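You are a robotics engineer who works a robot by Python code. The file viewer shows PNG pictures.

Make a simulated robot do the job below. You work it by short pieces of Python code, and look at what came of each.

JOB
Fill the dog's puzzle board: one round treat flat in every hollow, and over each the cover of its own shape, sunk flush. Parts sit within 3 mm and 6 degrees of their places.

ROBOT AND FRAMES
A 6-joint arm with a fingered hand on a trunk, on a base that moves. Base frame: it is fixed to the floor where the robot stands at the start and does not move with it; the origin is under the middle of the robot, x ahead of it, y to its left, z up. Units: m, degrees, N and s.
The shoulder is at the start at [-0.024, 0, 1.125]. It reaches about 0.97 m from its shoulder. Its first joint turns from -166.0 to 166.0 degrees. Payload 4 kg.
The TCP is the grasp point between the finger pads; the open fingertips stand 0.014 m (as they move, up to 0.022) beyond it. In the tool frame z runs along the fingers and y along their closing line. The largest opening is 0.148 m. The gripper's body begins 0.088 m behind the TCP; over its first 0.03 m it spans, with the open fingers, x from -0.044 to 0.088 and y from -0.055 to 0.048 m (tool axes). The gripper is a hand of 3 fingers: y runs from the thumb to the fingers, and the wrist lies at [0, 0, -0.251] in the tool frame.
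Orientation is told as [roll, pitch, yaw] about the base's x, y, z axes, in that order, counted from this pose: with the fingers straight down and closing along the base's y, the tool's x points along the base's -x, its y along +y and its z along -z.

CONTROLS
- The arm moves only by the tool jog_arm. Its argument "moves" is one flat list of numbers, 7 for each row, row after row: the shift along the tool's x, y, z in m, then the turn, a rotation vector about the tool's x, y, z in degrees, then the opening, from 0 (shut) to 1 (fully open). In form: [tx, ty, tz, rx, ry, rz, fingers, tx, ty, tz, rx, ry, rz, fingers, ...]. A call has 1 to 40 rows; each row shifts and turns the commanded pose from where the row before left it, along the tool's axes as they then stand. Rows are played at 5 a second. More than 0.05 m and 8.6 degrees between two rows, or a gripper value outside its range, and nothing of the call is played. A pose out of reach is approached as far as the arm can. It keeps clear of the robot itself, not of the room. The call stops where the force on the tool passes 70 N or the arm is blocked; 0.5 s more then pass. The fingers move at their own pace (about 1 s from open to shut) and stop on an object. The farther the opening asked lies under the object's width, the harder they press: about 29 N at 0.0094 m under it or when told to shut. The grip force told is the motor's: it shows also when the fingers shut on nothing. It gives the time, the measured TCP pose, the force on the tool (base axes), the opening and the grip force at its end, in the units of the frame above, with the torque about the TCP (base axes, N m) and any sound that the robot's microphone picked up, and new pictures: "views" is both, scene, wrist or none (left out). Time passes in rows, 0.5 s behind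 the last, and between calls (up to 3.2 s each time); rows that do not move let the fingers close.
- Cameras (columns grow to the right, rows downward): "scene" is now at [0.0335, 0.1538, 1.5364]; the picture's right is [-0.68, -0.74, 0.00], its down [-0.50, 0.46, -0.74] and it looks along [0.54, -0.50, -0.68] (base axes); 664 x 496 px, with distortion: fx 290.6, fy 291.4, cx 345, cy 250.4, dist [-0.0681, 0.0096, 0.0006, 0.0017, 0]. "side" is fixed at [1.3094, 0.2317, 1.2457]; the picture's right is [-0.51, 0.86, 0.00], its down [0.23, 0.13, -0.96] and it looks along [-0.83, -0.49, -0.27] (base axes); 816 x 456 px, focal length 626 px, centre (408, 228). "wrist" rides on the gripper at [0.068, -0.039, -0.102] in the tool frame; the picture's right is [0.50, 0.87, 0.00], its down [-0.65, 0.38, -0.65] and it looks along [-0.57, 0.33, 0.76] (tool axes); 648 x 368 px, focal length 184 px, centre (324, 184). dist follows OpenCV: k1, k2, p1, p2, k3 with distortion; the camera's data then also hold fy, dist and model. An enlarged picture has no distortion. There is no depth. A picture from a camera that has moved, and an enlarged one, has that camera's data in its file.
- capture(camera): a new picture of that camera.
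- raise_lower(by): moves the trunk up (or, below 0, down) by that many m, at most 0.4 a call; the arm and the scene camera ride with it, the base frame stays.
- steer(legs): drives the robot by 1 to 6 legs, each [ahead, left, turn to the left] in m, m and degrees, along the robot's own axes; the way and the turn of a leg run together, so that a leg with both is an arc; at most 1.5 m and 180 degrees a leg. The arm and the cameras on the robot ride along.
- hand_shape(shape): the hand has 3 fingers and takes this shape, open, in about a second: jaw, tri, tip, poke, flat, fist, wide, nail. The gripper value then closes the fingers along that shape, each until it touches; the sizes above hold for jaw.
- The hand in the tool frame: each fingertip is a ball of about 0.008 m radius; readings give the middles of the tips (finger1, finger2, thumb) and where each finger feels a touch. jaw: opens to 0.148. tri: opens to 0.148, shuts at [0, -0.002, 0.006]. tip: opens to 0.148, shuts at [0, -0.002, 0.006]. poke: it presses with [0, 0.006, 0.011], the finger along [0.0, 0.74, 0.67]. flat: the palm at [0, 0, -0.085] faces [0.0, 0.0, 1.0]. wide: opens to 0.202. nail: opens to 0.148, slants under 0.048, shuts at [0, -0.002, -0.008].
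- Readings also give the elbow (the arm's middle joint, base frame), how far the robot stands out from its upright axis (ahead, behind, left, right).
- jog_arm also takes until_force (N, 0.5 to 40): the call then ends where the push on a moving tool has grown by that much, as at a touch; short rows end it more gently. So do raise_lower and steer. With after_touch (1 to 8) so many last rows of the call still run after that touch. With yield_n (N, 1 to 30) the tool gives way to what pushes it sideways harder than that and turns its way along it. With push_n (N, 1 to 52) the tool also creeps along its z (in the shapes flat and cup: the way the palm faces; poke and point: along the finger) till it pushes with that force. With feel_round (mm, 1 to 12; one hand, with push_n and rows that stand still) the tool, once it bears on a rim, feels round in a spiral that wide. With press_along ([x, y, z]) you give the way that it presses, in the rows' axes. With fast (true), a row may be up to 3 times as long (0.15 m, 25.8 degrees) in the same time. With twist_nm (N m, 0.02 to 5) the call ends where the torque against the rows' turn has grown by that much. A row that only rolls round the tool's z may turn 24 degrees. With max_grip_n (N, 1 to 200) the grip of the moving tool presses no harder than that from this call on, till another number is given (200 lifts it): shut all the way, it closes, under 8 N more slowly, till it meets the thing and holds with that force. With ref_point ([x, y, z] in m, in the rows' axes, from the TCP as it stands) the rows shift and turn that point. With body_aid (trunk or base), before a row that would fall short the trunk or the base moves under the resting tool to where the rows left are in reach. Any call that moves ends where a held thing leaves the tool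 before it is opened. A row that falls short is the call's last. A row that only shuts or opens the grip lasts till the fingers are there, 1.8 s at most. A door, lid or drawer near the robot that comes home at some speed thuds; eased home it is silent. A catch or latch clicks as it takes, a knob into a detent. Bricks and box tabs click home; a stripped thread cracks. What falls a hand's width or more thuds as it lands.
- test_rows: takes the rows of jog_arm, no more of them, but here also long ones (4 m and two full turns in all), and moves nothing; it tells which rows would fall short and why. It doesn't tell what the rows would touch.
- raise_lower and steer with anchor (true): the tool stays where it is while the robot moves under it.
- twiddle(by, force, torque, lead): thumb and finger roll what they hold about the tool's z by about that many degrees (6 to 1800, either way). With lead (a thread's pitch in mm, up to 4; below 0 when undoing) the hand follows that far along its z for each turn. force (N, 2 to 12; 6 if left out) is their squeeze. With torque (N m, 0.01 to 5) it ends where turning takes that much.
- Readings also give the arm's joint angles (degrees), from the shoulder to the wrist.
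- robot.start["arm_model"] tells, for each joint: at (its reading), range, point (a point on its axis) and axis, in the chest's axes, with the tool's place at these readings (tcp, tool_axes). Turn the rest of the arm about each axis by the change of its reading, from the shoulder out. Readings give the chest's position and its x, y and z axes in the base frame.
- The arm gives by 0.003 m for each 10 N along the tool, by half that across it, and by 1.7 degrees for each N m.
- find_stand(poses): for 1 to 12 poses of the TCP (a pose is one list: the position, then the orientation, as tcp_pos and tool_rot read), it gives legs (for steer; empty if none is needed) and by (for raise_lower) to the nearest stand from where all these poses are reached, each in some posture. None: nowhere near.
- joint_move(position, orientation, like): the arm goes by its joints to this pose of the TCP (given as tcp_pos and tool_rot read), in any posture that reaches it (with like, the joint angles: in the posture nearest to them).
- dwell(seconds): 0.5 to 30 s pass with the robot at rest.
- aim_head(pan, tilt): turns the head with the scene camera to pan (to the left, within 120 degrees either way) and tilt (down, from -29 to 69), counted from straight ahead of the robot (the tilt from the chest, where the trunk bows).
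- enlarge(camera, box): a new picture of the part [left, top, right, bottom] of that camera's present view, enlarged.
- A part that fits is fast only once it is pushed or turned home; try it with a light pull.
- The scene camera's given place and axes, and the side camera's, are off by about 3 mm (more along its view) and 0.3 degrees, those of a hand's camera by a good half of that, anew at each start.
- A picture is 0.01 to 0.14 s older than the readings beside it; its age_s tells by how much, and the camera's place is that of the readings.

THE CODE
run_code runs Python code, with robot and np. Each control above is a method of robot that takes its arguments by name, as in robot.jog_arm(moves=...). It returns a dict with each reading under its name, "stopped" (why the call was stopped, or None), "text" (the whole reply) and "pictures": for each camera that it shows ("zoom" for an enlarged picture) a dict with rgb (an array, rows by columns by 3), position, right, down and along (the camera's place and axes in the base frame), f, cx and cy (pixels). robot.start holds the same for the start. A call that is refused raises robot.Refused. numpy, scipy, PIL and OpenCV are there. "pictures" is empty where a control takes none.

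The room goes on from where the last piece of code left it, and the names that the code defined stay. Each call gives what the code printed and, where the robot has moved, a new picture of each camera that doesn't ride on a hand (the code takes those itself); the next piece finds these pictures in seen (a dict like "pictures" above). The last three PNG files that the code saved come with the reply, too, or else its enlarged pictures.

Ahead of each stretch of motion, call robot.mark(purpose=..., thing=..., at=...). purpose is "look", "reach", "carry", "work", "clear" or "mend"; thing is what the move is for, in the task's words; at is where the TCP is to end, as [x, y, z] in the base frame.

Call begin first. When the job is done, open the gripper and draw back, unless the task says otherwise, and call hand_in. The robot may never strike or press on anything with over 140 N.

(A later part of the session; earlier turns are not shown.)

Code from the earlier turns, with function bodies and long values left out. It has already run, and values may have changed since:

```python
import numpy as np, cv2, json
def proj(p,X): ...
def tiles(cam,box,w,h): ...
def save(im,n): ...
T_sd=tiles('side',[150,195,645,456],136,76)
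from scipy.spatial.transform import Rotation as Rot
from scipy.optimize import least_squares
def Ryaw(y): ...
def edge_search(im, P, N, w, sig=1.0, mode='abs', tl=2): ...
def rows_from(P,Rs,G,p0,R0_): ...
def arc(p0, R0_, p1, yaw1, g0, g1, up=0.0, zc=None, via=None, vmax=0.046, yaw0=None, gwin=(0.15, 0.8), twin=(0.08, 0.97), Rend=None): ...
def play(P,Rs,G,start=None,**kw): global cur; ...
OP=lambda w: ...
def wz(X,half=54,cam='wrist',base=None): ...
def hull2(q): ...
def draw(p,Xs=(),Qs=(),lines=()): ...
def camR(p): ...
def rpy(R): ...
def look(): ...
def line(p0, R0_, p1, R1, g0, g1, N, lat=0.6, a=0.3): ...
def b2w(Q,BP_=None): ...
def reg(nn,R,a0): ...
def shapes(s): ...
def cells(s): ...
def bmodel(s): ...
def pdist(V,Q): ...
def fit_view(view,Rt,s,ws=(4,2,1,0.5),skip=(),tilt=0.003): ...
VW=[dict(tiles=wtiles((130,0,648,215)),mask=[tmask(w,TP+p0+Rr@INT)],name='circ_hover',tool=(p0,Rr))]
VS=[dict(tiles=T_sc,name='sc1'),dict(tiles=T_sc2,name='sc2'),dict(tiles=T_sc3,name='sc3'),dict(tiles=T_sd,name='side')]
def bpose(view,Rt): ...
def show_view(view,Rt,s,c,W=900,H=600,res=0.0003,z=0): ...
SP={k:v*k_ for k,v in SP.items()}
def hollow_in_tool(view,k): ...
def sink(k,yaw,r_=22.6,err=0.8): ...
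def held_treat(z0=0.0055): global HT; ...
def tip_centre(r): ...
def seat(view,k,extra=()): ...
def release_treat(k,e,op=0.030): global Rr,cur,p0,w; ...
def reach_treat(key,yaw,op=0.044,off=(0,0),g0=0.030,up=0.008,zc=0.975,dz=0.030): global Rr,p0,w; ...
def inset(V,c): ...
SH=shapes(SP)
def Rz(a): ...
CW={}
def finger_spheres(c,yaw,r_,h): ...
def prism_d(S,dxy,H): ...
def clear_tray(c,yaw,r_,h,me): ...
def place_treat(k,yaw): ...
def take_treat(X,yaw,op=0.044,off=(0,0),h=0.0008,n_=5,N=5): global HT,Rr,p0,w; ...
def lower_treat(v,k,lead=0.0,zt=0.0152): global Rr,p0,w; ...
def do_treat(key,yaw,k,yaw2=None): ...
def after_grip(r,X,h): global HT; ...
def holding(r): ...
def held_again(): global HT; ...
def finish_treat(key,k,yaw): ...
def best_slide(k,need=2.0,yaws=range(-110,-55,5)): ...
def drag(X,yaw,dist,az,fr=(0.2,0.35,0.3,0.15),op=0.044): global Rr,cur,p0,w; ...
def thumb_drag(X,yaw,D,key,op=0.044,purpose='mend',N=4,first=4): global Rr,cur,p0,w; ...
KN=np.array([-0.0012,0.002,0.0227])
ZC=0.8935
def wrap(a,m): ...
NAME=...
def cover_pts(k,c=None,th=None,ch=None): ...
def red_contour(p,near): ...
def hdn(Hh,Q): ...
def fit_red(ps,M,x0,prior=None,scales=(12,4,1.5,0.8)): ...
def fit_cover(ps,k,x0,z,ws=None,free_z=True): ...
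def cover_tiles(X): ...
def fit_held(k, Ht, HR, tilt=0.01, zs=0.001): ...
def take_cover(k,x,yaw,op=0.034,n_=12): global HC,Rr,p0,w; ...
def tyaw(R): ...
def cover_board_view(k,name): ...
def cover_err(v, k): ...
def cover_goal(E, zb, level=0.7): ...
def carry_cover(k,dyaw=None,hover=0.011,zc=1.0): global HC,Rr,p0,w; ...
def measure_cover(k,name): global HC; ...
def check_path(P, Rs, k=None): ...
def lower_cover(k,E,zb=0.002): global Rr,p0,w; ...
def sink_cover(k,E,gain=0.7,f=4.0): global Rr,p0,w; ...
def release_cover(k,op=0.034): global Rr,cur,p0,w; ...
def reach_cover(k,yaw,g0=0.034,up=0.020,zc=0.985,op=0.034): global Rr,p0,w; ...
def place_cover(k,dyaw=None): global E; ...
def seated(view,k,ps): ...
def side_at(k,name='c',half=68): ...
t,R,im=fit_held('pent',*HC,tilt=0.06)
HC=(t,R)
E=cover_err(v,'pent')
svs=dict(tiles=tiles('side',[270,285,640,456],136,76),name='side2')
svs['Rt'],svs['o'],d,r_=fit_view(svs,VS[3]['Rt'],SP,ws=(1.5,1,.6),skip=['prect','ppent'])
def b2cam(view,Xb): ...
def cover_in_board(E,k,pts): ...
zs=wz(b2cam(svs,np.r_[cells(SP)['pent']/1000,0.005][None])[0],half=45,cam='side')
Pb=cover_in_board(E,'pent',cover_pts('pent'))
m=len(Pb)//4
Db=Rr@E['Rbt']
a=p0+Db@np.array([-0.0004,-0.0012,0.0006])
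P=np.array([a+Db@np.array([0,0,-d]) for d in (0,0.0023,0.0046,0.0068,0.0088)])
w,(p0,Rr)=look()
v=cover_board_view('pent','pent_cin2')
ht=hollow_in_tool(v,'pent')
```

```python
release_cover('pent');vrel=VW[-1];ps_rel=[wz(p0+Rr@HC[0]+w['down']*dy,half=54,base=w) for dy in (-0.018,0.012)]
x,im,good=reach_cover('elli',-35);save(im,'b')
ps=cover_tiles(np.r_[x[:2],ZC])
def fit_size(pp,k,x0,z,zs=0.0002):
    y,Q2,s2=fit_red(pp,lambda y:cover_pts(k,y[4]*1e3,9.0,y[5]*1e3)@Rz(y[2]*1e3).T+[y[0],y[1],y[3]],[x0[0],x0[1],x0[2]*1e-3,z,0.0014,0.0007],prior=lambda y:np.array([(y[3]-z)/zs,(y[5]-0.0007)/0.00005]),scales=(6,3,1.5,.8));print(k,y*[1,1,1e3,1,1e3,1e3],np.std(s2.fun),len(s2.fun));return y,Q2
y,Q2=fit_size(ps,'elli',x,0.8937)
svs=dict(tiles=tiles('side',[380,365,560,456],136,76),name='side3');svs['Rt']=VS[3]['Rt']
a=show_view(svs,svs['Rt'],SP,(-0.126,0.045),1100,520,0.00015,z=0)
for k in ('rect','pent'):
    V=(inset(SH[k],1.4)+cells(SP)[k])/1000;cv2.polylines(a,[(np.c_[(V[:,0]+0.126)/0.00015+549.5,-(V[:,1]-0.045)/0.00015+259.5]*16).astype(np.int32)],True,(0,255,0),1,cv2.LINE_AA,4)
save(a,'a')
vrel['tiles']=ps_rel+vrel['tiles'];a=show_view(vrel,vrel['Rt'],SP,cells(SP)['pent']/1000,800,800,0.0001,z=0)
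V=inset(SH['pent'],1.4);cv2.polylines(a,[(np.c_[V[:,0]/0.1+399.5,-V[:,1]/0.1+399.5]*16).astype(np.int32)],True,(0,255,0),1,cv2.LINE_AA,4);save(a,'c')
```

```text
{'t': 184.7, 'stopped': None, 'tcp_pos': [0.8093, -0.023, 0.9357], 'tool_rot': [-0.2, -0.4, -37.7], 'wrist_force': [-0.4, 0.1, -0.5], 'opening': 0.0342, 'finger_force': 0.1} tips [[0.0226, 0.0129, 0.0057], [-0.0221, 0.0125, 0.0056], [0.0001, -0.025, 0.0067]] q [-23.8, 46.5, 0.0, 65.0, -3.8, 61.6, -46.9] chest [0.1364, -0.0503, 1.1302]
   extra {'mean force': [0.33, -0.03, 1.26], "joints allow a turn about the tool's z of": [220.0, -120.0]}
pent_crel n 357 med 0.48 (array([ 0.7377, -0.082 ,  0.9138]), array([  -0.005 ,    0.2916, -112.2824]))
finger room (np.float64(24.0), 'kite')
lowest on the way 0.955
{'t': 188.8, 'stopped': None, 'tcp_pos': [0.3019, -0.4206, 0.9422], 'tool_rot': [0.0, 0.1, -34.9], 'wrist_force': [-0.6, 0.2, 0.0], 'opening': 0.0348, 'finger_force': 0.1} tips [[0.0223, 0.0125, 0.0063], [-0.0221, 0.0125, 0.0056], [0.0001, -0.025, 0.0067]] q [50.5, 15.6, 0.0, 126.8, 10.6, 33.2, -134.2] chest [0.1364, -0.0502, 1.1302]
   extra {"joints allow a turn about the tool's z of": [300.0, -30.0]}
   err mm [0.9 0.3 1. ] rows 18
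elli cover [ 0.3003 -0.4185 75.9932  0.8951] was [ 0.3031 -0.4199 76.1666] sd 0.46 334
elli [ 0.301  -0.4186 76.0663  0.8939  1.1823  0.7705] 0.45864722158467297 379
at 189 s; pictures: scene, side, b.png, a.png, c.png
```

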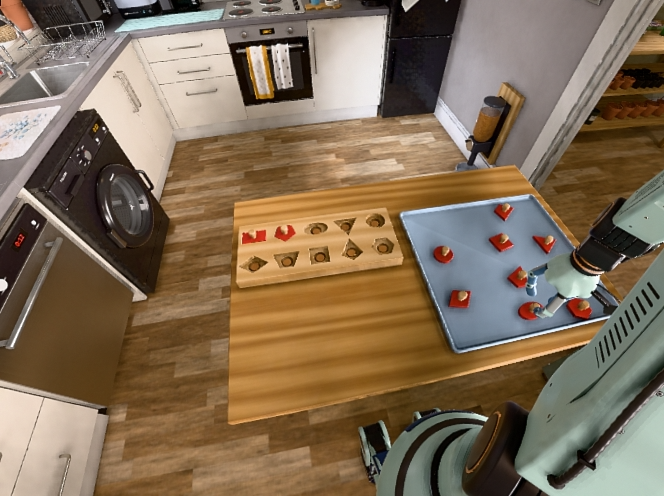

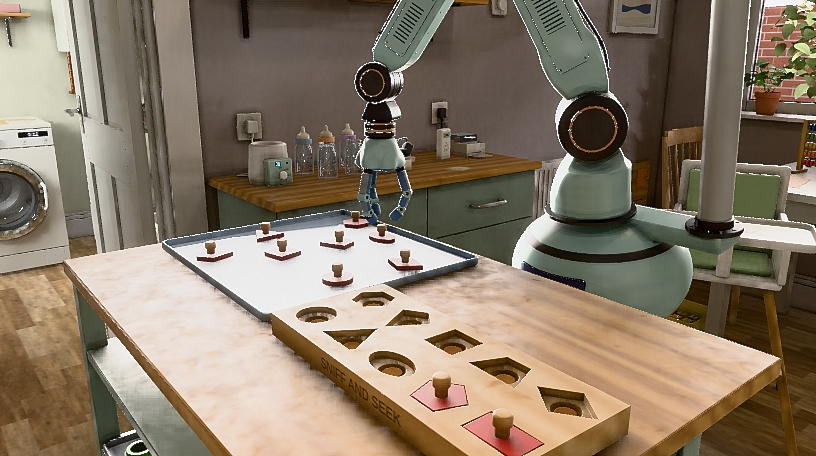

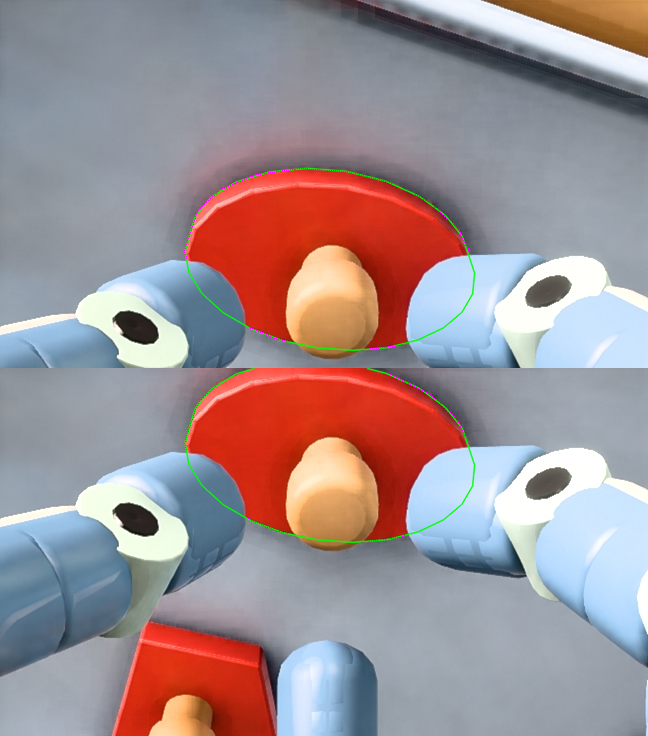

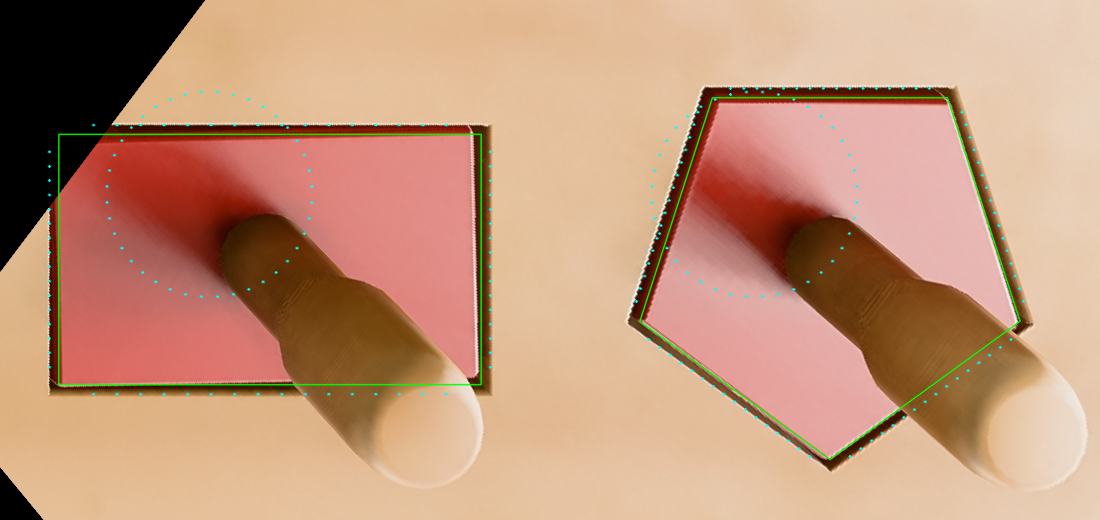

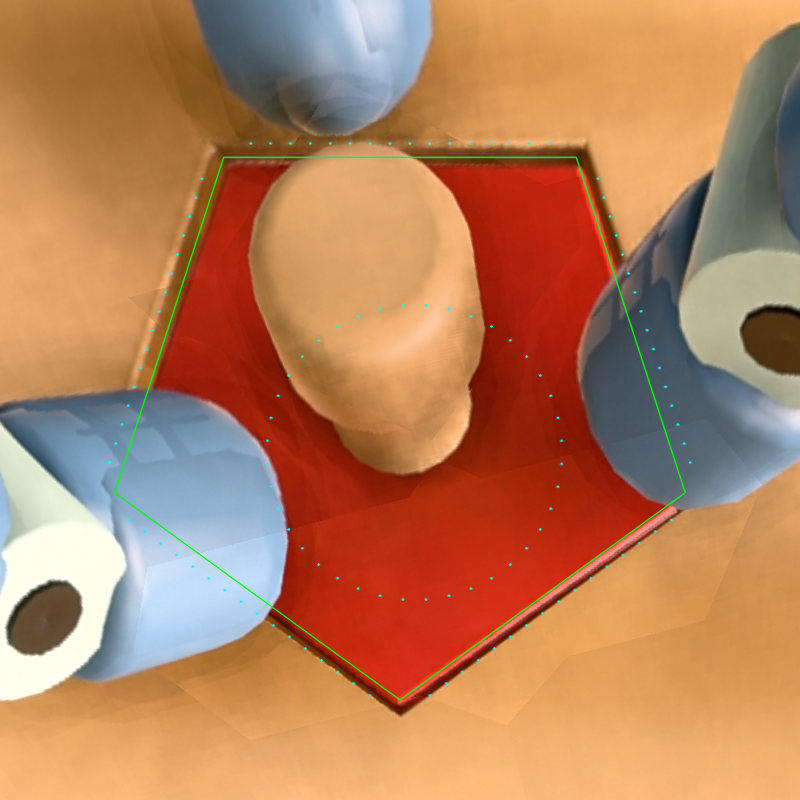

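```python
CLR=1.25;SIDE=dict(tiles=[T_sd[0]],Rt=VS[3]['Rt'])
def measure_cover(k,name):
    global HC
    t,R,im=fit_held(k,*HC,tilt=0.02);HC=(t,R);v=cover_board_view(k,name);E=cover_err(v,k)
    c=np.r_[cells(SP)[k]/1000,0];pw=cover_tiles(p0+Rr@t);zs=wz(b2cam(SIDE,(c+E['bot']+[0,0,0.004])[None])[0],half=50,cam='side')
    def T(x): return E['bot']+x[:3],Rot.from_rotvec(x[3:6]*17.45).as_matrix()@E['Rel']
    def Mb(x): b,Rl=T(x);return (cover_pts(k,CLR+x[6]*1e3)+[0,0,0.009])@Rl.T+b+c
    views=[(p,v) for p in pw]+[(zs,SIDE)];x=np.zeros(7)
    QN=[red_contour(p,hull2(proj(p,b2cam(vv,Mb(x))))) for p,vv in views]
    for fs in (4,2,1):
        for it in range(2):
            sel=[]
            for (p,vv),(Q,N) in zip(views,QN):
                d,nn=hdn(hull2(proj(p,b2cam(vv,Mb(x)))),Q);m=2 if vv is SIDE else 1;sel.append(Q[((N*nn).sum(1)>0.93)&(d>-m*(3*fs+1))&(d<m*(4*fs+2))])
            def f(x):
                X=Mb(x);r_=np.concatenate([hdn(hull2(proj(p,b2cam(vv,X))),Q)[0]*(0.55 if vv is SIDE else 1) for (p,vv),Q in zip(views,sel)])
                return np.r_[np.sign(r_)*fs*np.sqrt(np.log1p((r_/fs)**2)),x[6]/0.0001,x[3:5]*17.45/0.015,x[:3]/0.001]
            s=least_squares(f,x,x_scale=1e-3);x=s.x
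    b,Rl=T(x);print('  joint fit change',np.round(x*1e3,2),'n',[len(q) for q in sel],'sd',round(np.std(s.fun),2))
    Rn=E['Rbt']@Rl;HC=(E['ht']+E['Rbt']@b+Rn@np.array([0,0,0.009]),Rn);E=cover_err(v,k)
    ims=[draw(p,[b2cam(vv,Mb(x))],[Q]) for (p,vv),Q in zip(views,sel)]
    return E,np.vstack([ims[0],cv2.resize(ims[2],(648,362),interpolation=cv2.INTER_AREA)])
x=np.array([0.3008,-0.4186,76.05,0.8941])
ok,im=take_cover('elli',x,-35,n_=10);print(ok)
if ok:
    E,im=carry_cover('elli');save(im,'a')
```

```text
{'t': 191.3, 'stopped': None, 'tcp_pos': [0.3002, -0.4198, 0.9161], 'tool_rot': [-0.1, 0.2, -34.9], 'wrist_force': [0.5, -0.5, 0.6], 'opening': 0.0145, 'finger_force': 10.0} tips [[0.012, 0.0074, 0.0063], [-0.0123, 0.007, 0.0061], [-0.0005, -0.0152, 0.006]] q [50.4, 18.9, 0.0, 127.8, 11.9, 29.0, -135.5] chest [0.1364, -0.0503, 1.1302]
   extra {'touch': [[0.0077, 0.0027, 0.0068], [-0.0075, 0.0037, 0.0065], [0.0004, -0.0117, 0.0056]], "joints allow a turn about the tool's z of": [310.0, -30.0]}
   err mm [ 1.5 -0.2 -0.7] rows 5
held elli [-0.3 -0.1 20.8] tilt in tool [ 0.2 -0.1] change [ 0.87 -2.09 -1.95  0.1   0.01 -1.23] sd 0.48 276 +- [0.12 0.08 0.24 0.51 0.47 0.4 ]
True
room over knobs 0.034
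{'t': 195.2, 'stopped': None, 'tcp_pos': [0.7779, -0.0979, 0.9612], 'tool_rot': [0.6, 0.0, -44.2], 'wrist_force': [0.1, -0.1, -0.6], 'opening': 0.0145, 'finger_force': 10.0} tips [[0.012, 0.0074, 0.0063], [-0.0123, 0.007, 0.0061], [-0.0005, -0.0152, 0.006]] q [-16.6, 39.0, 0.0, 74.7, -2.0, 58.7, -48.3] chest [0.1363, -0.0503, 1.1302]
   extra {'touch': [[0.0069, 0.0029, 0.0058], [-0.008, 0.0043, 0.0061], [-0.0001, -0.0112, 0.0068]], "joints allow a turn about the tool's z of": [220.0, -120.0]}
   err mm [-1.3  1.3  5.6] rows 17
held elli [-0.3  0.6 20.8] tilt in tool [-1.5  1.1] change [0.07 0.65 0.1  1.21 1.63 3.17] sd 0.49 265 +- [0.16 0.18 0.29 0.88 0.65 0.81]
elli_chover n 466 med 0.49 (array([ 0.738 , -0.0815,  0.9149]), array([   0.1416,    0.3706, -112.1821]))
  cover in hollow: xyz [-0.39 -1.07 15.69] yaw -2.82 tilt [-0.2  1.8] least gap -0.22 lowest 15.1
  joint fit change [ 0.28  0.45 -0.62  1.53  2.06  2.23  0.03] n [179, 85, 208] sd 0.62
  cover in hollow: xyz [-0.11 -0.62 15.07] yaw -0.57 tilt [1.8 0.3] least gap 0.57 lowest 14.0
at 195 s; pictures: scene, side, a.png
```

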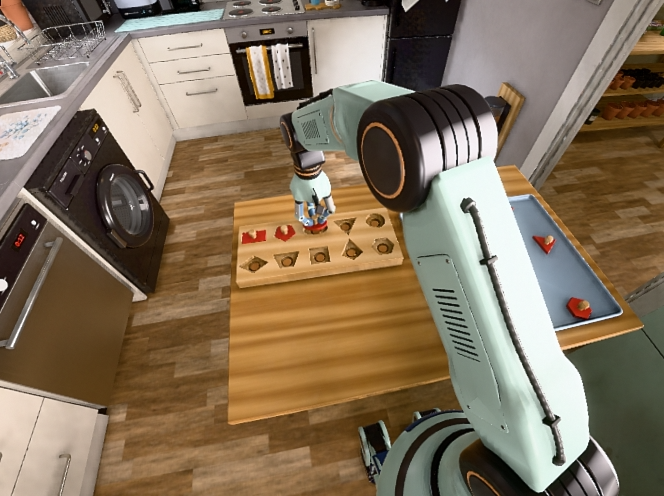

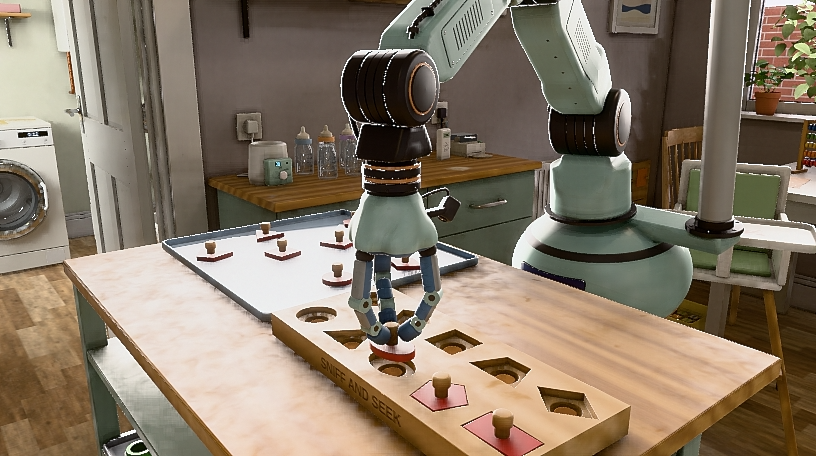

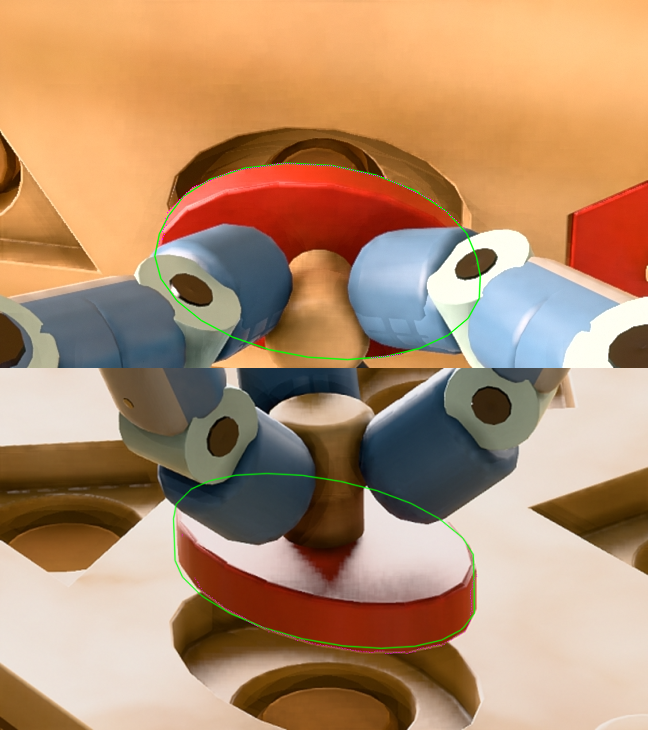

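```python
print('before',p0,rpy(Rr));w,(p0,Rr)=look();print('now   ',p0,rpy(Rr))
# facets of the round shapes: radius against angle, from the sharp views of the empty hollows
def rim_profile(view,k,Nn=360):
    c=cells(SP)[k]/1000;im=show_view(view,view['Rt'],SP,c,800,800,0.0001,z=0);return im
def plain_view(view,c,W,H,res,z=0):
    global bmodel
    keep=bmodel;bmodel=lambda s:(np.zeros((0,3)),None,None)
    try: return show_view(view,view['Rt'],SP,c,W,H,res,z)
    finally: bmodel=keep
from scipy.optimize import minimize
for k,ab in (('circ',(SP['cR'],SP['cR'])),('elli',(SP['ea'],SP['eb']))):
    im=plain_view(VS[3],cells(SP)[k]/1000,800,800,0.0001);a=np.radians(np.arange(0,360,1.));U=np.c_[np.cos(a),np.sin(a)];Pp=U*ab;N=U/np.array(ab);N/=np.linalg.norm(N,axis=1)[:,None]
    o,e_,ok=edge_search(im,399.5+Pp*[1,-1]/0.1,N*[1,-1],10,sig=2,mode='up',tl=1);o=o*0.1
    F=np.fft.rfft(np.clip(o-np.median(o),-.5,.5))/180;j=12+np.argmax(abs(F[12:40]));print(k,'sides',j,'amp',abs(F[j]).round(3),'phase',np.degrees(np.angle(F[j])).round(0),'mean',np.median(o).round(2))
```

```text
before [ 0.7784 -0.0984  0.9605] [  0.6231   0.079  -44.1827]
now    [ 0.7784 -0.0984  0.9605] [  0.6231   0.079  -44.1827]
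circ sides 24 amp 0.097 phase 7.0 mean -0.05
elli sides 20 amp 0.125 phase 12.0 mean -0.05
at 195 s; pictures: none, as the robot has not moved
```

```python
_shapes=shapes
def shapes(s):
    d=_shapes(s);d['elli']=reg(20,1,0)*[s['ea']*1.0025,s['eb']*1.0025];return d
SH=shapes(SP)
E,im=measure_cover('elli','elli_chover2');save(im,'b')
E,im=measure_cover('elli','elli_chover3');save(im,'b')
```

```text
held elli [-0.6  0.2 21.1] tilt in tool [-1.2 -0.6] change [ 0.13  0.07 -0.33  0.78  0.37  0.34] sd 0.41 265 +- [0.12 0.09 0.25 0.65 0.61 0.46]
elli_chover2 n 465 med 0.45 (array([ 0.7381, -0.0815,  0.9149]), array([   0.1312,    0.3703, -112.1813]))
  cover in hollow: xyz [-0.13 -0.82 15.41] yaw -0.92 tilt [1.3 0.9] least gap 0.3 lowest 14.7
  joint fit change [ 0.13  0.26 -0.33  0.82  0.51  0.69 -0.01] n [177, 84, 204] sd 0.53
  cover in hollow: xyz [ 0.   -0.56 15.07] yaw -0.2 tilt [1.8 0.1] least gap 0.67 lowest 14.1
held elli [-0.5  0.1 21. ] tilt in tool [-1.1 -0.5] change [ 0.24  0.08 -0.46  0.9   0.45  0.63] sd 0.4 266 +- [0.11 0.08 0.23 0.61 0.58 0.43]
elli_chover3 n 461 med 0.47 (array([ 0.738 , -0.0815,  0.9149]), array([   0.1358,    0.3711, -112.1816]))
  cover in hollow: xyz [-0.06 -0.86 15.53] yaw -0.85 tilt [1.1 0.8] least gap 0.26 lowest 14.9
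  joint fit change [ 0.08  0.3  -0.43  0.78  0.59  0.6  -0.01] n [178, 84, 204] sd 0.52
  cover in hollow: xyz [ 0.02 -0.56 15.1 ] yaw -0.23 tilt [1.7 0.1] least gap 0.65 lowest 14.2
at 195 s; pictures: b.png
```

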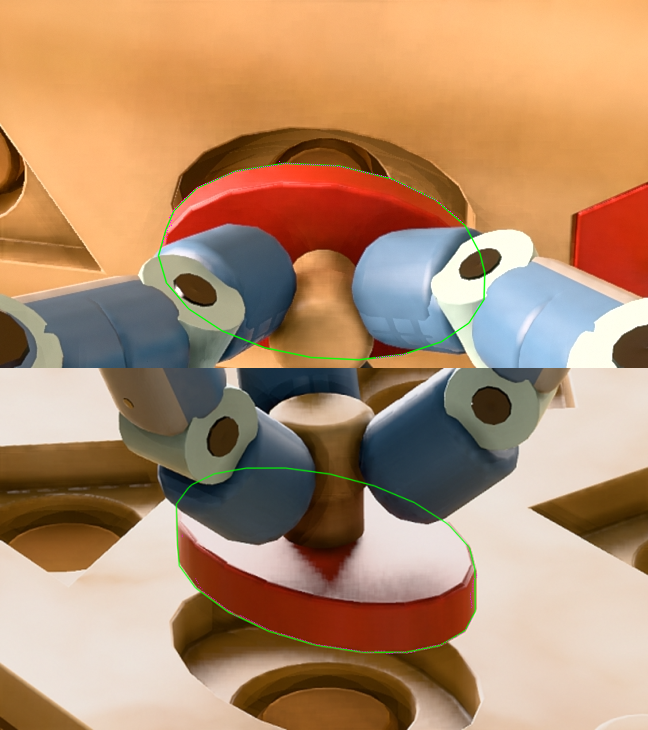

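```python
def finish_cover(k):
    global E
    E,im=lower_cover(k,E);save(im,'b')
    if np.hypot(*E['bot'][:2])>0.0016 or abs(E['dy'])>4 or E['low']<0.3: print('check');return False
    proud=sink_cover(k,E,gain=0.9)
    if abs(proud)>1.3: print('NOT sunk');save(cover_tiles(p0+Rr@HC[0])[0]['rgb'],'a');return False
    release_cover(k);save(wz(p0+Rr@HC[0],half=97,base=w)['rgb'],'a');return True
done=finish_cover('elli');side_at('elli')
```

```text
{'t': 196.3, 'stopped': None, 'tcp_pos': [0.7786, -0.098, 0.9476], 'tool_rot': [-0.7, -0.8, -44.1], 'wrist_force': [-0.9, -0.1, 0.1], 'opening': 0.0145, 'finger_force': 10.1} tips [[0.012, 0.0074, 0.0063], [-0.0123, 0.007, 0.0061], [-0.0005, -0.0152, 0.006]] q [-17.2, 40.3, 0.0, 74.6, -3.9, 57.8, -46.6] chest [0.1364, -0.0502, 1.1302]
   extra {'touch': [[0.0069, 0.0026, 0.0054], [-0.0079, 0.0042, 0.006], [0.0004, -0.0116, 0.0058]], "joints allow a turn about the tool's z of": [220.0, -120.0]}
   err mm [-0.6 -0.1  0.2] rows 3
held elli [-0.5 -0.2 20.8] tilt in tool [-0.8 -0.8] change [ 0.22 -0.23 -0.6   0.44  0.2  -0.23] sd 0.34 262 +- [0.09 0.07 0.18 0.51 0.49 0.37]
elli_clow n 398 med 0.57 (array([ 0.7383, -0.0835,  0.9147]), array([  -0.0227,    0.2844, -112.2224]))
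  cover in hollow: xyz [0.19 0.07 2.92] yaw -0.11 tilt [-0.1  0.1] least gap 1.05 lowest 2.8
  joint fit change [ 0.02  0.44 -0.65  0.52  0.25  0.28 -0.09] n [177, 83, 203] sd 0.46
  cover in hollow: xyz [0.21 0.51 2.27] yaw 0.17 tilt [ 0.1 -0.4] least gap 0.66 lowest 2.1
{'t': 197.6, 'stopped': None, 'tcp_pos': [0.7788, -0.097, 0.9363], 'tool_rot': [-0.6, -0.7, -44.2], 'wrist_force': [0.4, 0.1, 2.4], 'opening': 0.0154, 'finger_force': 10.5} tips [[0.0108, 0.0074, 0.0053], [-0.0123, 0.007, 0.0061], [0.0003, -0.0162, 0.0051]] q [-17.2, 41.3, 0.0, 74.8, -3.9, 56.7, -46.5] chest [0.1362, -0.0503, 1.1302]
   extra {'touch': [[0.0063, 0.0029, 0.0057], [-0.0089, 0.0036, 0.0063], [-0.0004, -0.01, 0.005]], "joints allow a turn about the tool's z of": [220.0, -120.0]}
   err mm [-0.7  2.5  1.4] rows 5
elli_cin n 317 med 0.64 (array([ 0.7373, -0.0824,  0.9137]), array([  -0.105 ,    0.3898, -112.1444]))
  hand says: cover top above board by -0.2 mm; offset [-0.1  0.6]
{'t': 198.6, 'stopped': None, 'tcp_pos': [0.7787, -0.0988, 0.9346], 'tool_rot': [-0.6, -0.7, -44.2], 'wrist_force': [-1.1, -0.3, -0.6], 'opening': 0.0341, 'finger_force': 0.0} tips [[0.0204, 0.0127, 0.0066], [-0.0222, 0.0118, 0.0065], [0.0003, -0.0245, 0.0061]] q [-17.2, 41.3, 0.0, 74.9, -3.9, 56.5, -46.5] chest [0.1363, -0.0503, 1.1302]
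   extra {'mean force': [-0.28, -0.13, 1.3], "joints allow a turn about the tool's z of": [220.0, -120.0]}
elli_crel n 310 med 0.59 (array([ 0.7384, -0.0828,  0.9136]), array([  -0.1409,    0.2942, -112.1555]))
at 199 s; pictures: scene, side, b.png, a.png, c.png
```

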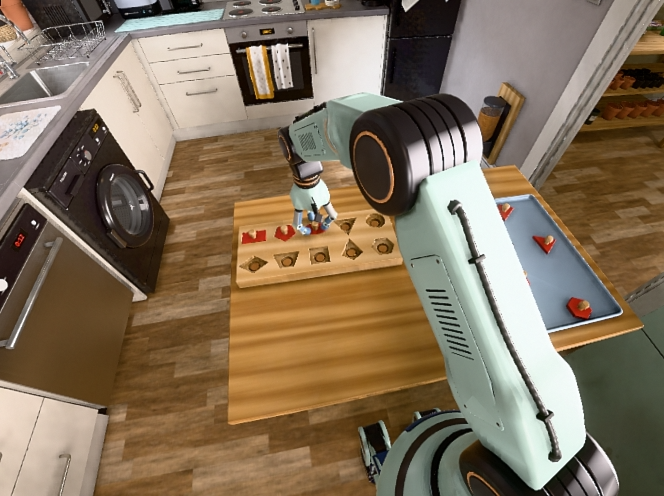

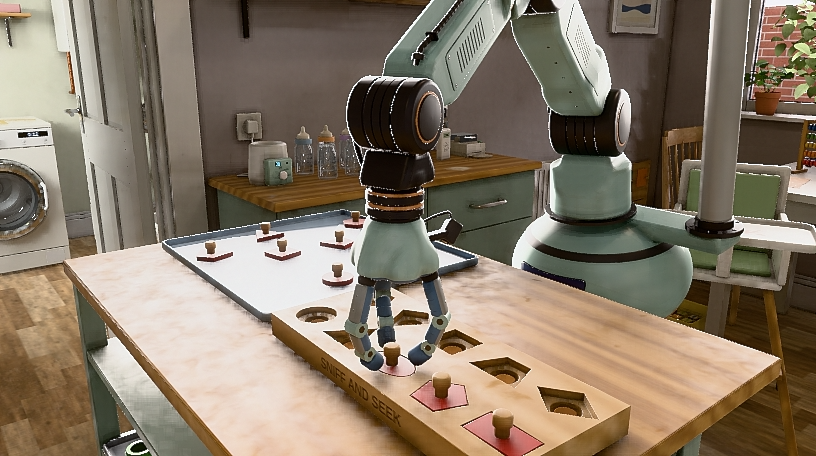

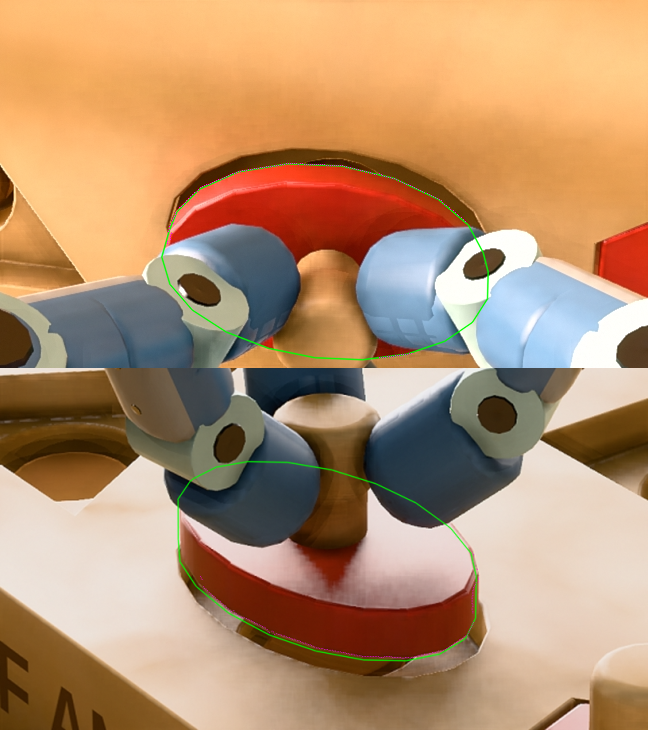

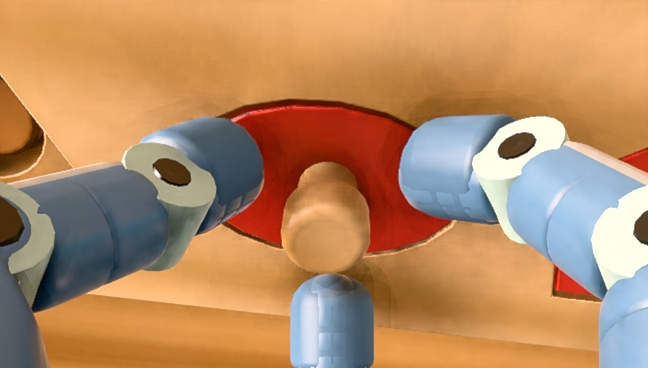

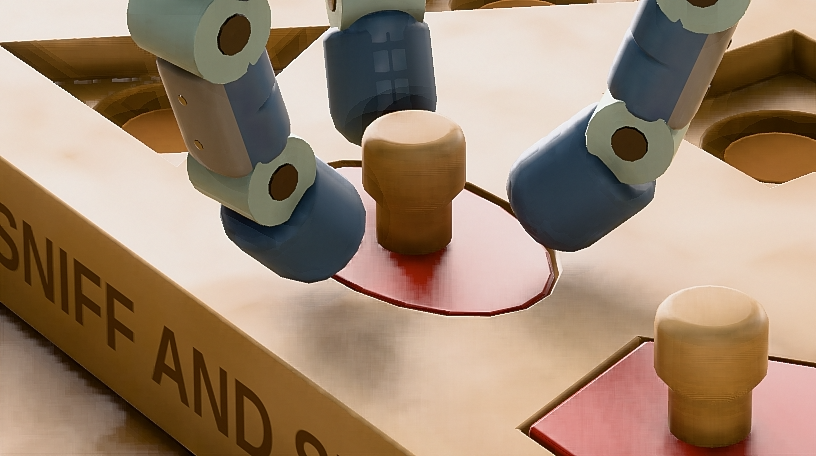

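```python
def do_cover(k,yaw,dyaw=None):
    global E,x
    x,im,good=reach_cover(k,yaw);save(im,'b')
    if not good: print('check cover fit');return False
    ok,im=take_cover(k,x,yaw,n_=10);save(im,'b')
    if not ok: print('check grip');return False
    E,im=carry_cover(k,dyaw);save(im,'b')
    if E is None or np.hypot(*E['bot'][:2])>0.008 or abs(E['dy'])>8: print('check hover');return False
    return finish_cover(k)
CW['rhom'][:2]+=[-0.001,0.001]
done=do_cover('rhom',-25);side_at('rhom')
```

```text
finger room (np.float64(31.9), 'wall')
lowest on the way 0.961
{'t': 201.3, 'stopped': None, 'tcp_pos': [0.4157, -0.2961, 0.9445], 'tool_rot': [0.3, 0.0, -25.1], 'wrist_force': [0.0, -0.2, -0.1], 'opening': 0.0346, 'finger_force': 0.2} tips [[0.0204, 0.0127, 0.0066], [-0.0222, 0.0118, 0.0065], [0.0003, -0.0245, 0.0061]] q [24.4, 9.0, 0.0, 134.4, 6.9, 29.9, -115.0] chest [0.1365, -0.0503, 1.1302]
   extra {"joints allow a turn about the tool's z of": [280.0, -60.0]}
   err mm [-0.5  1.1  3.3] rows 12
rhom cover [ 0.4171 -0.296  89.3284  0.8954] was [ 0.4181 -0.2959 89.6863] sd 0.37 343
{'t': 203.9, 'stopped': None, 'tcp_pos': [0.4157, -0.2973, 0.9183], 'tool_rot': [0.0, -0.1, -24.8], 'wrist_force': [-0.9, 0.7, 0.0], 'opening': 0.0148, 'finger_force': 10.2} tips [[0.013, 0.0072, 0.005], [-0.0119, 0.0075, 0.0061], [0.0007, -0.0153, 0.0054]] q [24.1, 12.8, 0.0, 135.0, 7.7, 25.4, -116.1] chest [0.1364, -0.0503, 1.1302]
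   extra {'touch': [[0.0075, 0.0042, 0.0062], [-0.0086, 0.004, 0.006], [0.0, -0.0096, 0.006]], "joints allow a turn about the tool's z of": [290.0, -50.0]}
   err mm [0.5 0.  0.2] rows 5
held rhom [ 0.1  0.9 23. ] tilt in tool [-0.5  0.1] change [ 1.34 -1.14  0.27  0.03  0.45 -0.03] sd 0.19 236 +- [0.06 0.04 0.19 0.24 0.2  0.08]
room over knobs 9
{'t': 207.4, 'stopped': None, 'tcp_pos': [0.7581, 0.0893, 0.9562], 'tool_rot': [-0.1, -0.3, -46.3], 'wrist_force': [-0.5, -0.7, -0.6], 'opening': 0.0149, 'finger_force': 10.2} tips [[0.013, 0.0072, 0.005], [-0.0119, 0.0075, 0.0061], [0.0007, -0.0153, 0.0054]] q [-35.0, 40.2, 0.0, 75.1, -5.3, 58.6, -26.1] chest [0.1363, -0.0503, 1.1302]
   extra {'touch': [[0.0077, 0.0043, 0.0064], [-0.0083, 0.004, 0.0061], [-0.0001, -0.0098, 0.0061]], "joints allow a turn about the tool's z of": [190.0, -140.0]}
   err mm [-0.7 -0.1 -1.6] rows 15
held rhom [-0.3  0.9 23.9] tilt in tool [-1.3 -0.1] change [-0.45  0.06  0.91 -0.18  0.86  0.11] sd 0.28 247 +- [0.14 0.1  0.43 0.59 0.39 0.18]
rhom_chover n 369 med 0.41 (array([ 0.7391, -0.0828,  0.9139]), array([  -0.1903,    0.2974, -112.1977]))
  cover in hollow: xyz [ 0.67 -1.25  9.43] yaw -0.15 tilt [0.3 1. ] least gap -0.22 lowest 9.0
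  joint fit change [-0.04  0.04  0.5   1.21  0.84  0.04 -0.04] n [153, 93, 424] sd 0.42
  cover in hollow: xyz [ 0.63 -1.21  9.94] yaw -0.09 tilt [ 1.1 -0.2] least gap -0.15 lowest 9.3
{'t': 208.3, 'stopped': None, 'tcp_pos': [0.7598, 0.0903, 0.9484], 'tool_rot': [-0.8, -0.3, -46.2], 'wrist_force': [0.0, 0.0, -0.2], 'opening': 0.0149, 'finger_force': 10.0} tips [[0.013, 0.0072, 0.005], [-0.0119, 0.0075, 0.0061], [0.0007, -0.0153, 0.0054]] q [-35.2, 41.5, 0.0, 74.2, -6.0, 58.8, -25.6] chest [0.1364, -0.0503, 1.1302]
   extra {'touch': [[0.0083, 0.0037, 0.0064], [-0.0083, 0.0037, 0.0057], [0.0001, -0.0109, 0.0063]], "joints allow a turn about the tool's z of": [190.0, -140.0]}
   err mm [-0.5  0.7 -0.9] rows 3
held rhom [-0.2  0.8 23.5] tilt in tool [-1.4 -0.7] change [ 0.02  0.05  0.1   0.68  0.79 -0.05] sd 0.21 245 +- [0.11 0.08 0.33 0.44 0.3  0.14]
rhom_clow n 324 med 0.44 (array([ 0.7388, -0.082 ,  0.9121]), array([  -0.1651,    0.251 , -112.2651]))
  cover in hollow: xyz [0.01 0.02 0.87] yaw -0.09 tilt [0.  0.9] least gap 1.19 lowest 0.5
  joint fit change [-0.06  0.25 -0.04  1.46  0.68 -0.13 -0.02] n [150, 90, 428] sd 0.41
  cover in hollow: xyz [-0.05  0.28  0.83] yaw -0.2 tilt [ 0.7 -0.6] least gap 0.91 lowest 0.4
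{'t': 209.7, 'stopped': None, 'tcp_pos': [0.76, 0.0895, 0.9377], 'tool_rot': [-1.1, -0.1, -45.9], 'wrist_force': [-0.7, -0.5, 1.1], 'opening': 0.016, 'finger_force': 10.4} tips [[0.0125, 0.0072, 0.0049], [-0.0129, 0.0058, 0.0056], [0.0007, -0.0153, 0.0054]] q [-35.1, 42.5, 0.0, 74.0, -6.0, 58.3, -25.9] chest [0.1363, -0.0503, 1.1302]
   extra {'touch': [[0.0076, 0.0043, 0.0067], [-0.0077, 0.0026, 0.0063], [-0.0001, -0.0101, 0.0052]], "joints allow a turn about the tool's z of": [190.0, -140.0]}
   err mm [-0.2 -1.   2.4] rows 5
rhom_cin n 254 med 0.39 (array([ 0.7383, -0.081 ,  0.9139]), array([  -0.1775,    0.2699, -112.2268]))
  hand says: cover top above board by -0.7 mm; offset [ 0.1 -0.2]
{'t': 210.7, 'stopped': None, 'tcp_pos': [0.76, 0.0895, 0.9373], 'tool_rot': [-1.1, -0.1, -45.9], 'wrist_force': [0.0, 0.3, 0.8], 'opening': 0.0354, 'finger_force': 0.1} tips [[0.0221, 0.012, 0.0062], [-0.0219, 0.0131, 0.0064], [-0.0008, -0.0239, 0.0046]] q [-35.1, 42.6, 0.0, 74.0, -6.0, 58.3, -25.9] chest [0.1363, -0.0503, 1.1302]
   extra {'mean force': [-0.06, 0.26, 0.67], "joints allow a turn about the tool's z of": [190.0, -140.0]}
rhom_crel n 240 med 0.37 (array([ 0.7383, -0.0809,  0.9139]), array([  -0.1792,    0.2747, -112.2386]))
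at 211 s; pictures: scene, side, b.png, a.png, c.png
```

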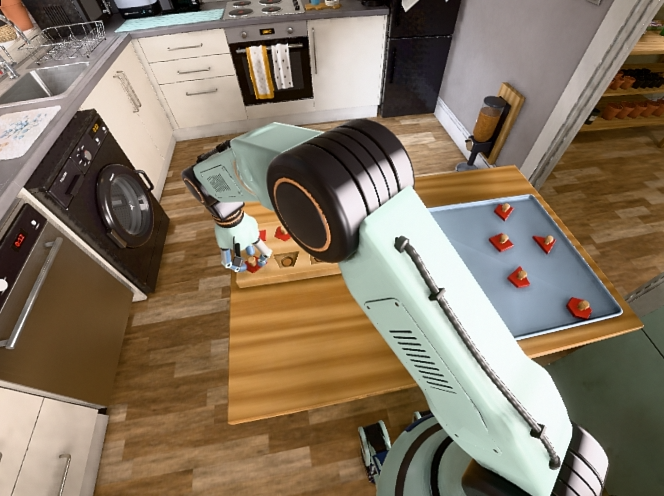

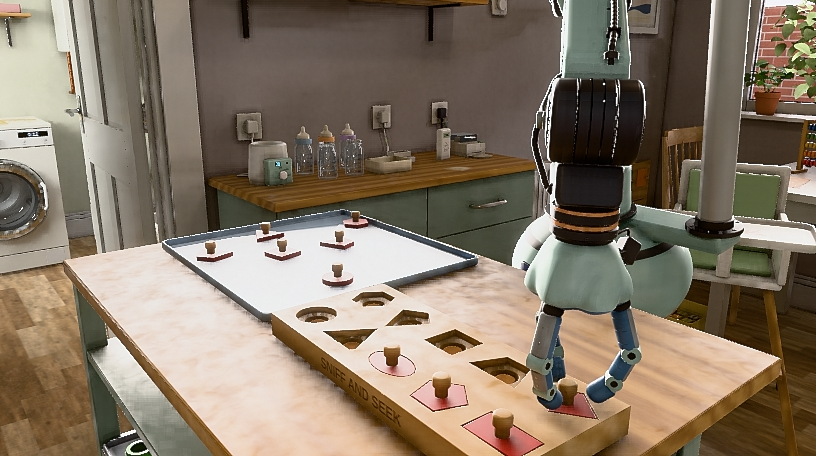

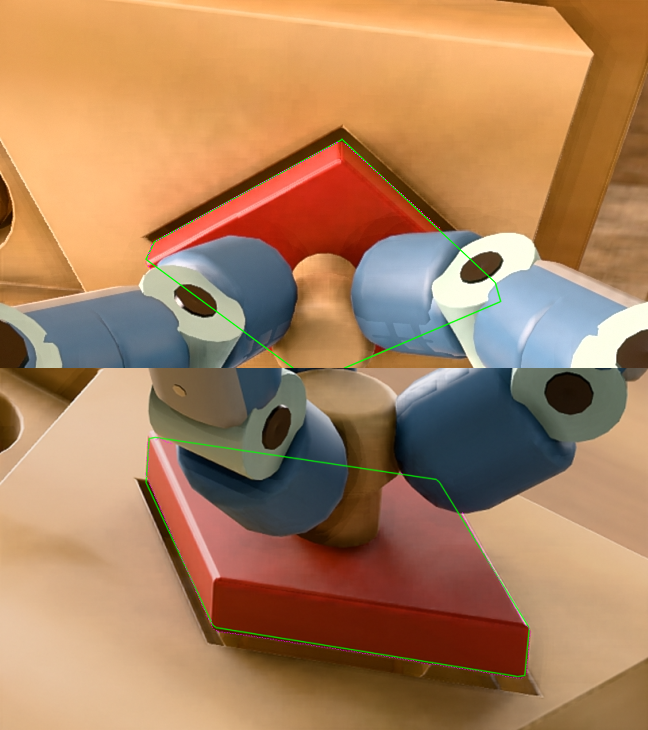

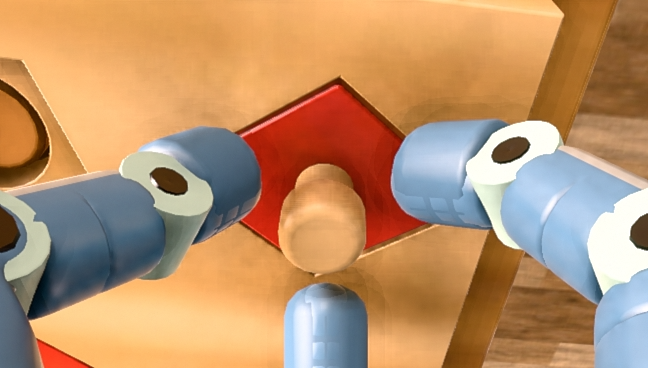

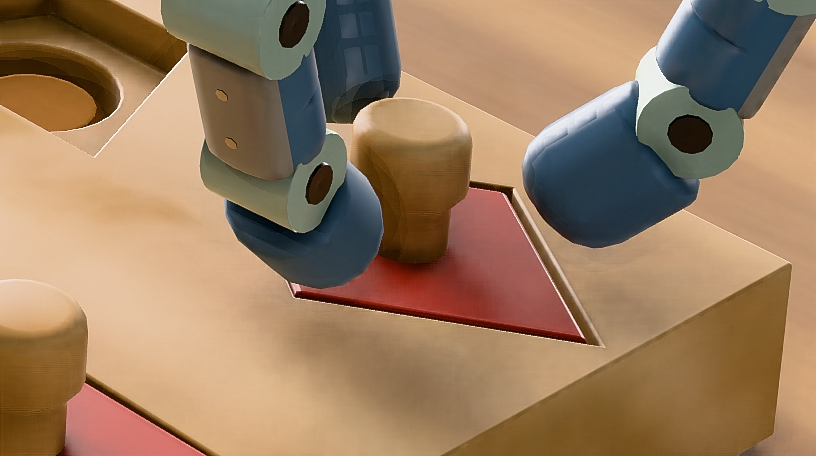

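```python
def lower_cover(k,E,zb=0.0026):
    global w,p0,Rr
    tgt,R1=cover_goal(E,zb,level=0.5);P,Rs,G=line(p0,Rr,tgt,R1,0,0,3,lat=0.6)
    r=play(P,Rs,G,start=(p0,Rr));w,(p0,Rr)=look();return measure_cover(k,k+'_clow')
def reach_cover(k,yaw,g0=0.034,up=0.024,zc=0.99,op=0.034):
    global w,p0,Rr
    tgt=np.r_[CW[k][:2],ZC]-Ryaw(yaw)@KN+[0,0,0.026];print('finger room',clear_tray(CW[k][:2],yaw,25.5,16,k))
    P,Rs,G=arc(p0,Rr,tgt,yaw,OP(g0),OP(op),up=up,zc=zc,yaw0=tyaw(Rr),twin=(0.08,0.95))
    far=np.linalg.norm(P[:,:2]-P[0,:2],axis=1)>0.004;far&=np.linalg.norm(P[:,:2]-P[-1,:2],axis=1)>0.05;check_path(P[far],None)
    tr=robot.test_rows(moves=rows_from(P,Rs,G,p0,Rr))['text'].split('\n')[0];print(tr);assert 'every row' in tr
    robot.mark(purpose='reach',thing=NAME[k]+' cover',at=[tgt[0],tgt[1],tgt[2]-0.026])
    r=play(P,Rs,G,start=(p0,Rr));w,(p0,Rr)=look()
    ps=cover_tiles(np.r_[CW[k][:2],ZC])
    x,Qs,s,M=fit_cover(ps,k,CW[k],ZC);print(k,'cover',x,'was',CW[k],'sd',np.round(np.std(s.fun),2),len(s.fun))
    good=np.linalg.norm(x[:2]-CW[k][:2])<0.006 and abs(x[2]-CW[k][2])<(4 if k!='circ' else 20) and len(s.fun)>100 and np.std(s.fun)<0.6
    return x,np.vstack([draw(p,[M],[Q]) for p,Q in zip(ps,Qs)]),good
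done=do_cover('trap',-168,dyaw=141);side_at('trap')
```

```text
finger room (np.float64(10.5), 'wall')
room over knobs 0.018
every row is in reach
{'t': 215.4, 'stopped': None, 'tcp_pos': [0.5581, -0.6205, 0.9431], 'tool_rot': [0.0, 0.1, -167.9], 'wrist_force': [0.2, -0.4, 0.0], 'opening': 0.0356, 'finger_force': 0.1} tips [[0.0221, 0.012, 0.0062], [-0.0219, 0.0131, 0.0064], [-0.0008, -0.0239, 0.0046]] q [35.8, 54.9, 0.0, 48.3, 4.9, 70.5, 20.8] chest [0.1364, -0.0503, 1.1302]
   extra {"joints allow a turn about the tool's z of": [150.0, -190.0]}
   err mm [-0.1 -1.   0.9] rows 21
trap cover [  0.5556  -0.6225 106.7201   0.8959] was [  0.5575  -0.6217 106.851 ] sd 0.52 330
{'t': 217.9, 'stopped': None, 'tcp_pos': [0.5574, -0.621, 0.9189], 'tool_rot': [0.3, -0.1, -167.9], 'wrist_force': [0.1, 0.7, -0.5], 'opening': 0.0167, 'finger_force': 9.8} tips [[0.0128, 0.0073, 0.0052], [-0.0119, 0.007, 0.0051], [0.0004, -0.0153, 0.0049]] q [35.4, 55.9, 0.0, 50.4, 4.5, 67.2, 21.0] chest [0.1364, -0.0503, 1.1302]
   extra {'touch': [[0.0081, 0.0034, 0.0052], [-0.0083, 0.0034, 0.0059], [0.0, -0.0095, 0.005]], "joints allow a turn about the tool's z of": [150.0, -190.0]}
   err mm [ 1.1 -0.7  0.3] rows 5
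held trap [ 0.2  1.1 23. ] tilt in tool [-0.2 -0.1] change [ 1.35 -0.93  0.27 -0.47  0.2  -0.05] sd 0.51 255 +- [0.13 0.07 0.37 0.5  0.45 0.15]
room over knobs 9
{'t': 223.4, 'stopped': None, 'tcp_pos': [0.7298, 0.0112, 0.9598], 'tool_rot': [0.2, 0.2, -26.9], 'wrist_force': [0.2, 0.3, -0.3], 'opening': 0.0168, 'finger_force': 9.7} tips [[0.0128, 0.0073, 0.0052], [-0.0128, 0.0071, 0.0051], [0.0004, -0.0153, 0.0049]] q [-27.7, 33.3, 0.0, 86.8, -4.1, 53.2, -53.0] chest [0.1364, -0.0503, 1.1302]
   extra {'touch': [[0.0081, 0.0049, 0.0046], [-0.0082, 0.0039, 0.0058], [-0.0006, -0.0086, 0.0052]], "joints allow a turn about the tool's z of": [220.0, -120.0]}
   err mm [ 2.6 -0.1  2. ] rows 25
held trap [-0.2  1.1 23.4] tilt in tool [ 0.6 -0.8] change [-0.33  0.05  0.45 -0.74 -0.84  0.54] sd 0.35 269 +- [0.09 0.04 0.26 0.46 0.39 0.13]
trap_chover n 344 med 0.5 (array([ 0.7382, -0.0817,  0.9142]), array([  -0.2233,    0.1528, -112.3223]))
  cover in hollow: xyz [ 0.31  2.55 12.39] yaw -0.58 tilt [ 0.7 -0.6] least gap -1.62 lowest 12.0
  joint fit change [-0.06  0.17 -0.43 -0.61 -0.15  0.05 -0.05] n [149, 113, 312] sd 0.45
  cover in hollow: xyz [ 0.25  2.72 11.97] yaw -0.54 tilt [ 0.5 -0. ] least gap -1.78 lowest 11.7
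{'t': 224.4, 'stopped': None, 'tcp_pos': [0.7273, 0.012, 0.95], 'tool_rot': [-0.3, 0.4, -26.5], 'wrist_force': [0.0, -0.1, 0.5], 'opening': 0.0168, 'finger_force': 9.9} tips [[0.0128, 0.0073, 0.0052], [-0.0128, 0.0071, 0.0051], [0.0004, -0.0153, 0.0049]] q [-28.1, 34.0, 0.0, 87.4, -4.7, 52.4, -52.8] chest [0.1364, -0.0503, 1.1302]
   extra {'touch': [[0.0081, 0.0049, 0.0051], [-0.008, 0.0045, 0.0055], [0.0005, -0.0091, 0.0054]], "joints allow a turn about the tool's z of": [220.0, -120.0]}
   err mm [-0.3 -0.2 -0. ] rows 3
held trap [-0.3  1.1 23.7] tilt in tool [ 0.6 -1. ] change [ 0.16 -0.07 -0.13 -0.37 -0.54  0.02] sd 0.29 268 +- [0.08 0.04 0.21 0.38 0.32 0.11]
trap_clow n 314 med 0.45 (array([ 0.7393, -0.0819,  0.9131]), array([  -0.1616,    0.2074, -112.3153]))
  cover in hollow: xyz [-0.09 -0.5   3.06] yaw -0.08 tilt [ 0.3 -0.4] least gap 0.72 lowest 2.8
  joint fit change [-0.01  0.08 -0.15 -0.72 -0.15  0.03 -0.07] n [153, 116, 362] sd 0.42
  cover in hollow: xyz [-0.1  -0.42  2.91] yaw -0.05 tilt [0.2 0.3] least gap 0.81 lowest 2.7
{'t': 225.7, 'stopped': None, 'tcp_pos': [0.7259, 0.0117, 0.9388], 'tool_rot': [-0.3, 0.3, -26.5], 'wrist_force': [-0.5, 0.2, 1.5], 'opening': 0.0169, 'finger_force': 10.3} tips [[0.0128, 0.0073, 0.0052], [-0.0128, 0.0071, 0.0051], [0.0003, -0.0138, 0.0052]] q [-28.0, 35.0, 0.0, 87.8, -4.7, 51.0, -52.7] chest [0.1361, -0.0503, 1.1302]
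   extra {'touch': [[0.0083, 0.0054, 0.0048], [-0.0088, 0.0042, 0.0066], [-0.001, -0.0088, 0.005]], "joints allow a turn about the tool's z of": [220.0, -120.0]}
   err mm [-2.8 -0.5  2.6] rows 5
trap_cin n 261 med 0.41 (array([ 0.7388, -0.0821,  0.914 ]), array([  -0.1134,    0.2999, -112.1959]))
  hand says: cover top above board by -0.3 mm; offset [0.3 0. ]
{'t': 226.7, 'stopped': None, 'tcp_pos': [0.7268, 0.0124, 0.9372], 'tool_rot': [-0.3, 0.4, -26.5], 'wrist_force': [-0.7, -0.3, -0.6], 'opening': 0.0361, 'finger_force': 0.0} tips [[0.0215, 0.0126, 0.0047], [-0.0224, 0.0129, 0.0056], [-0.0007, -0.0256, 0.0041]] q [-28.0, 35.1, 0.0, 87.8, -4.7, 50.9, -52.7] chest [0.1363, -0.0503, 1.1302]
   extra {'mean force': [-0.19, 0.23, 1.35], "joints allow a turn about the tool's z of": [220.0, -120.0]}
trap_crel n 252 med 0.42 (array([ 0.7378, -0.0831,  0.9139]), array([  -0.2242,    0.2682, -112.2664]))
at 227 s; pictures: scene, side, b.png, a.png, c.png
```

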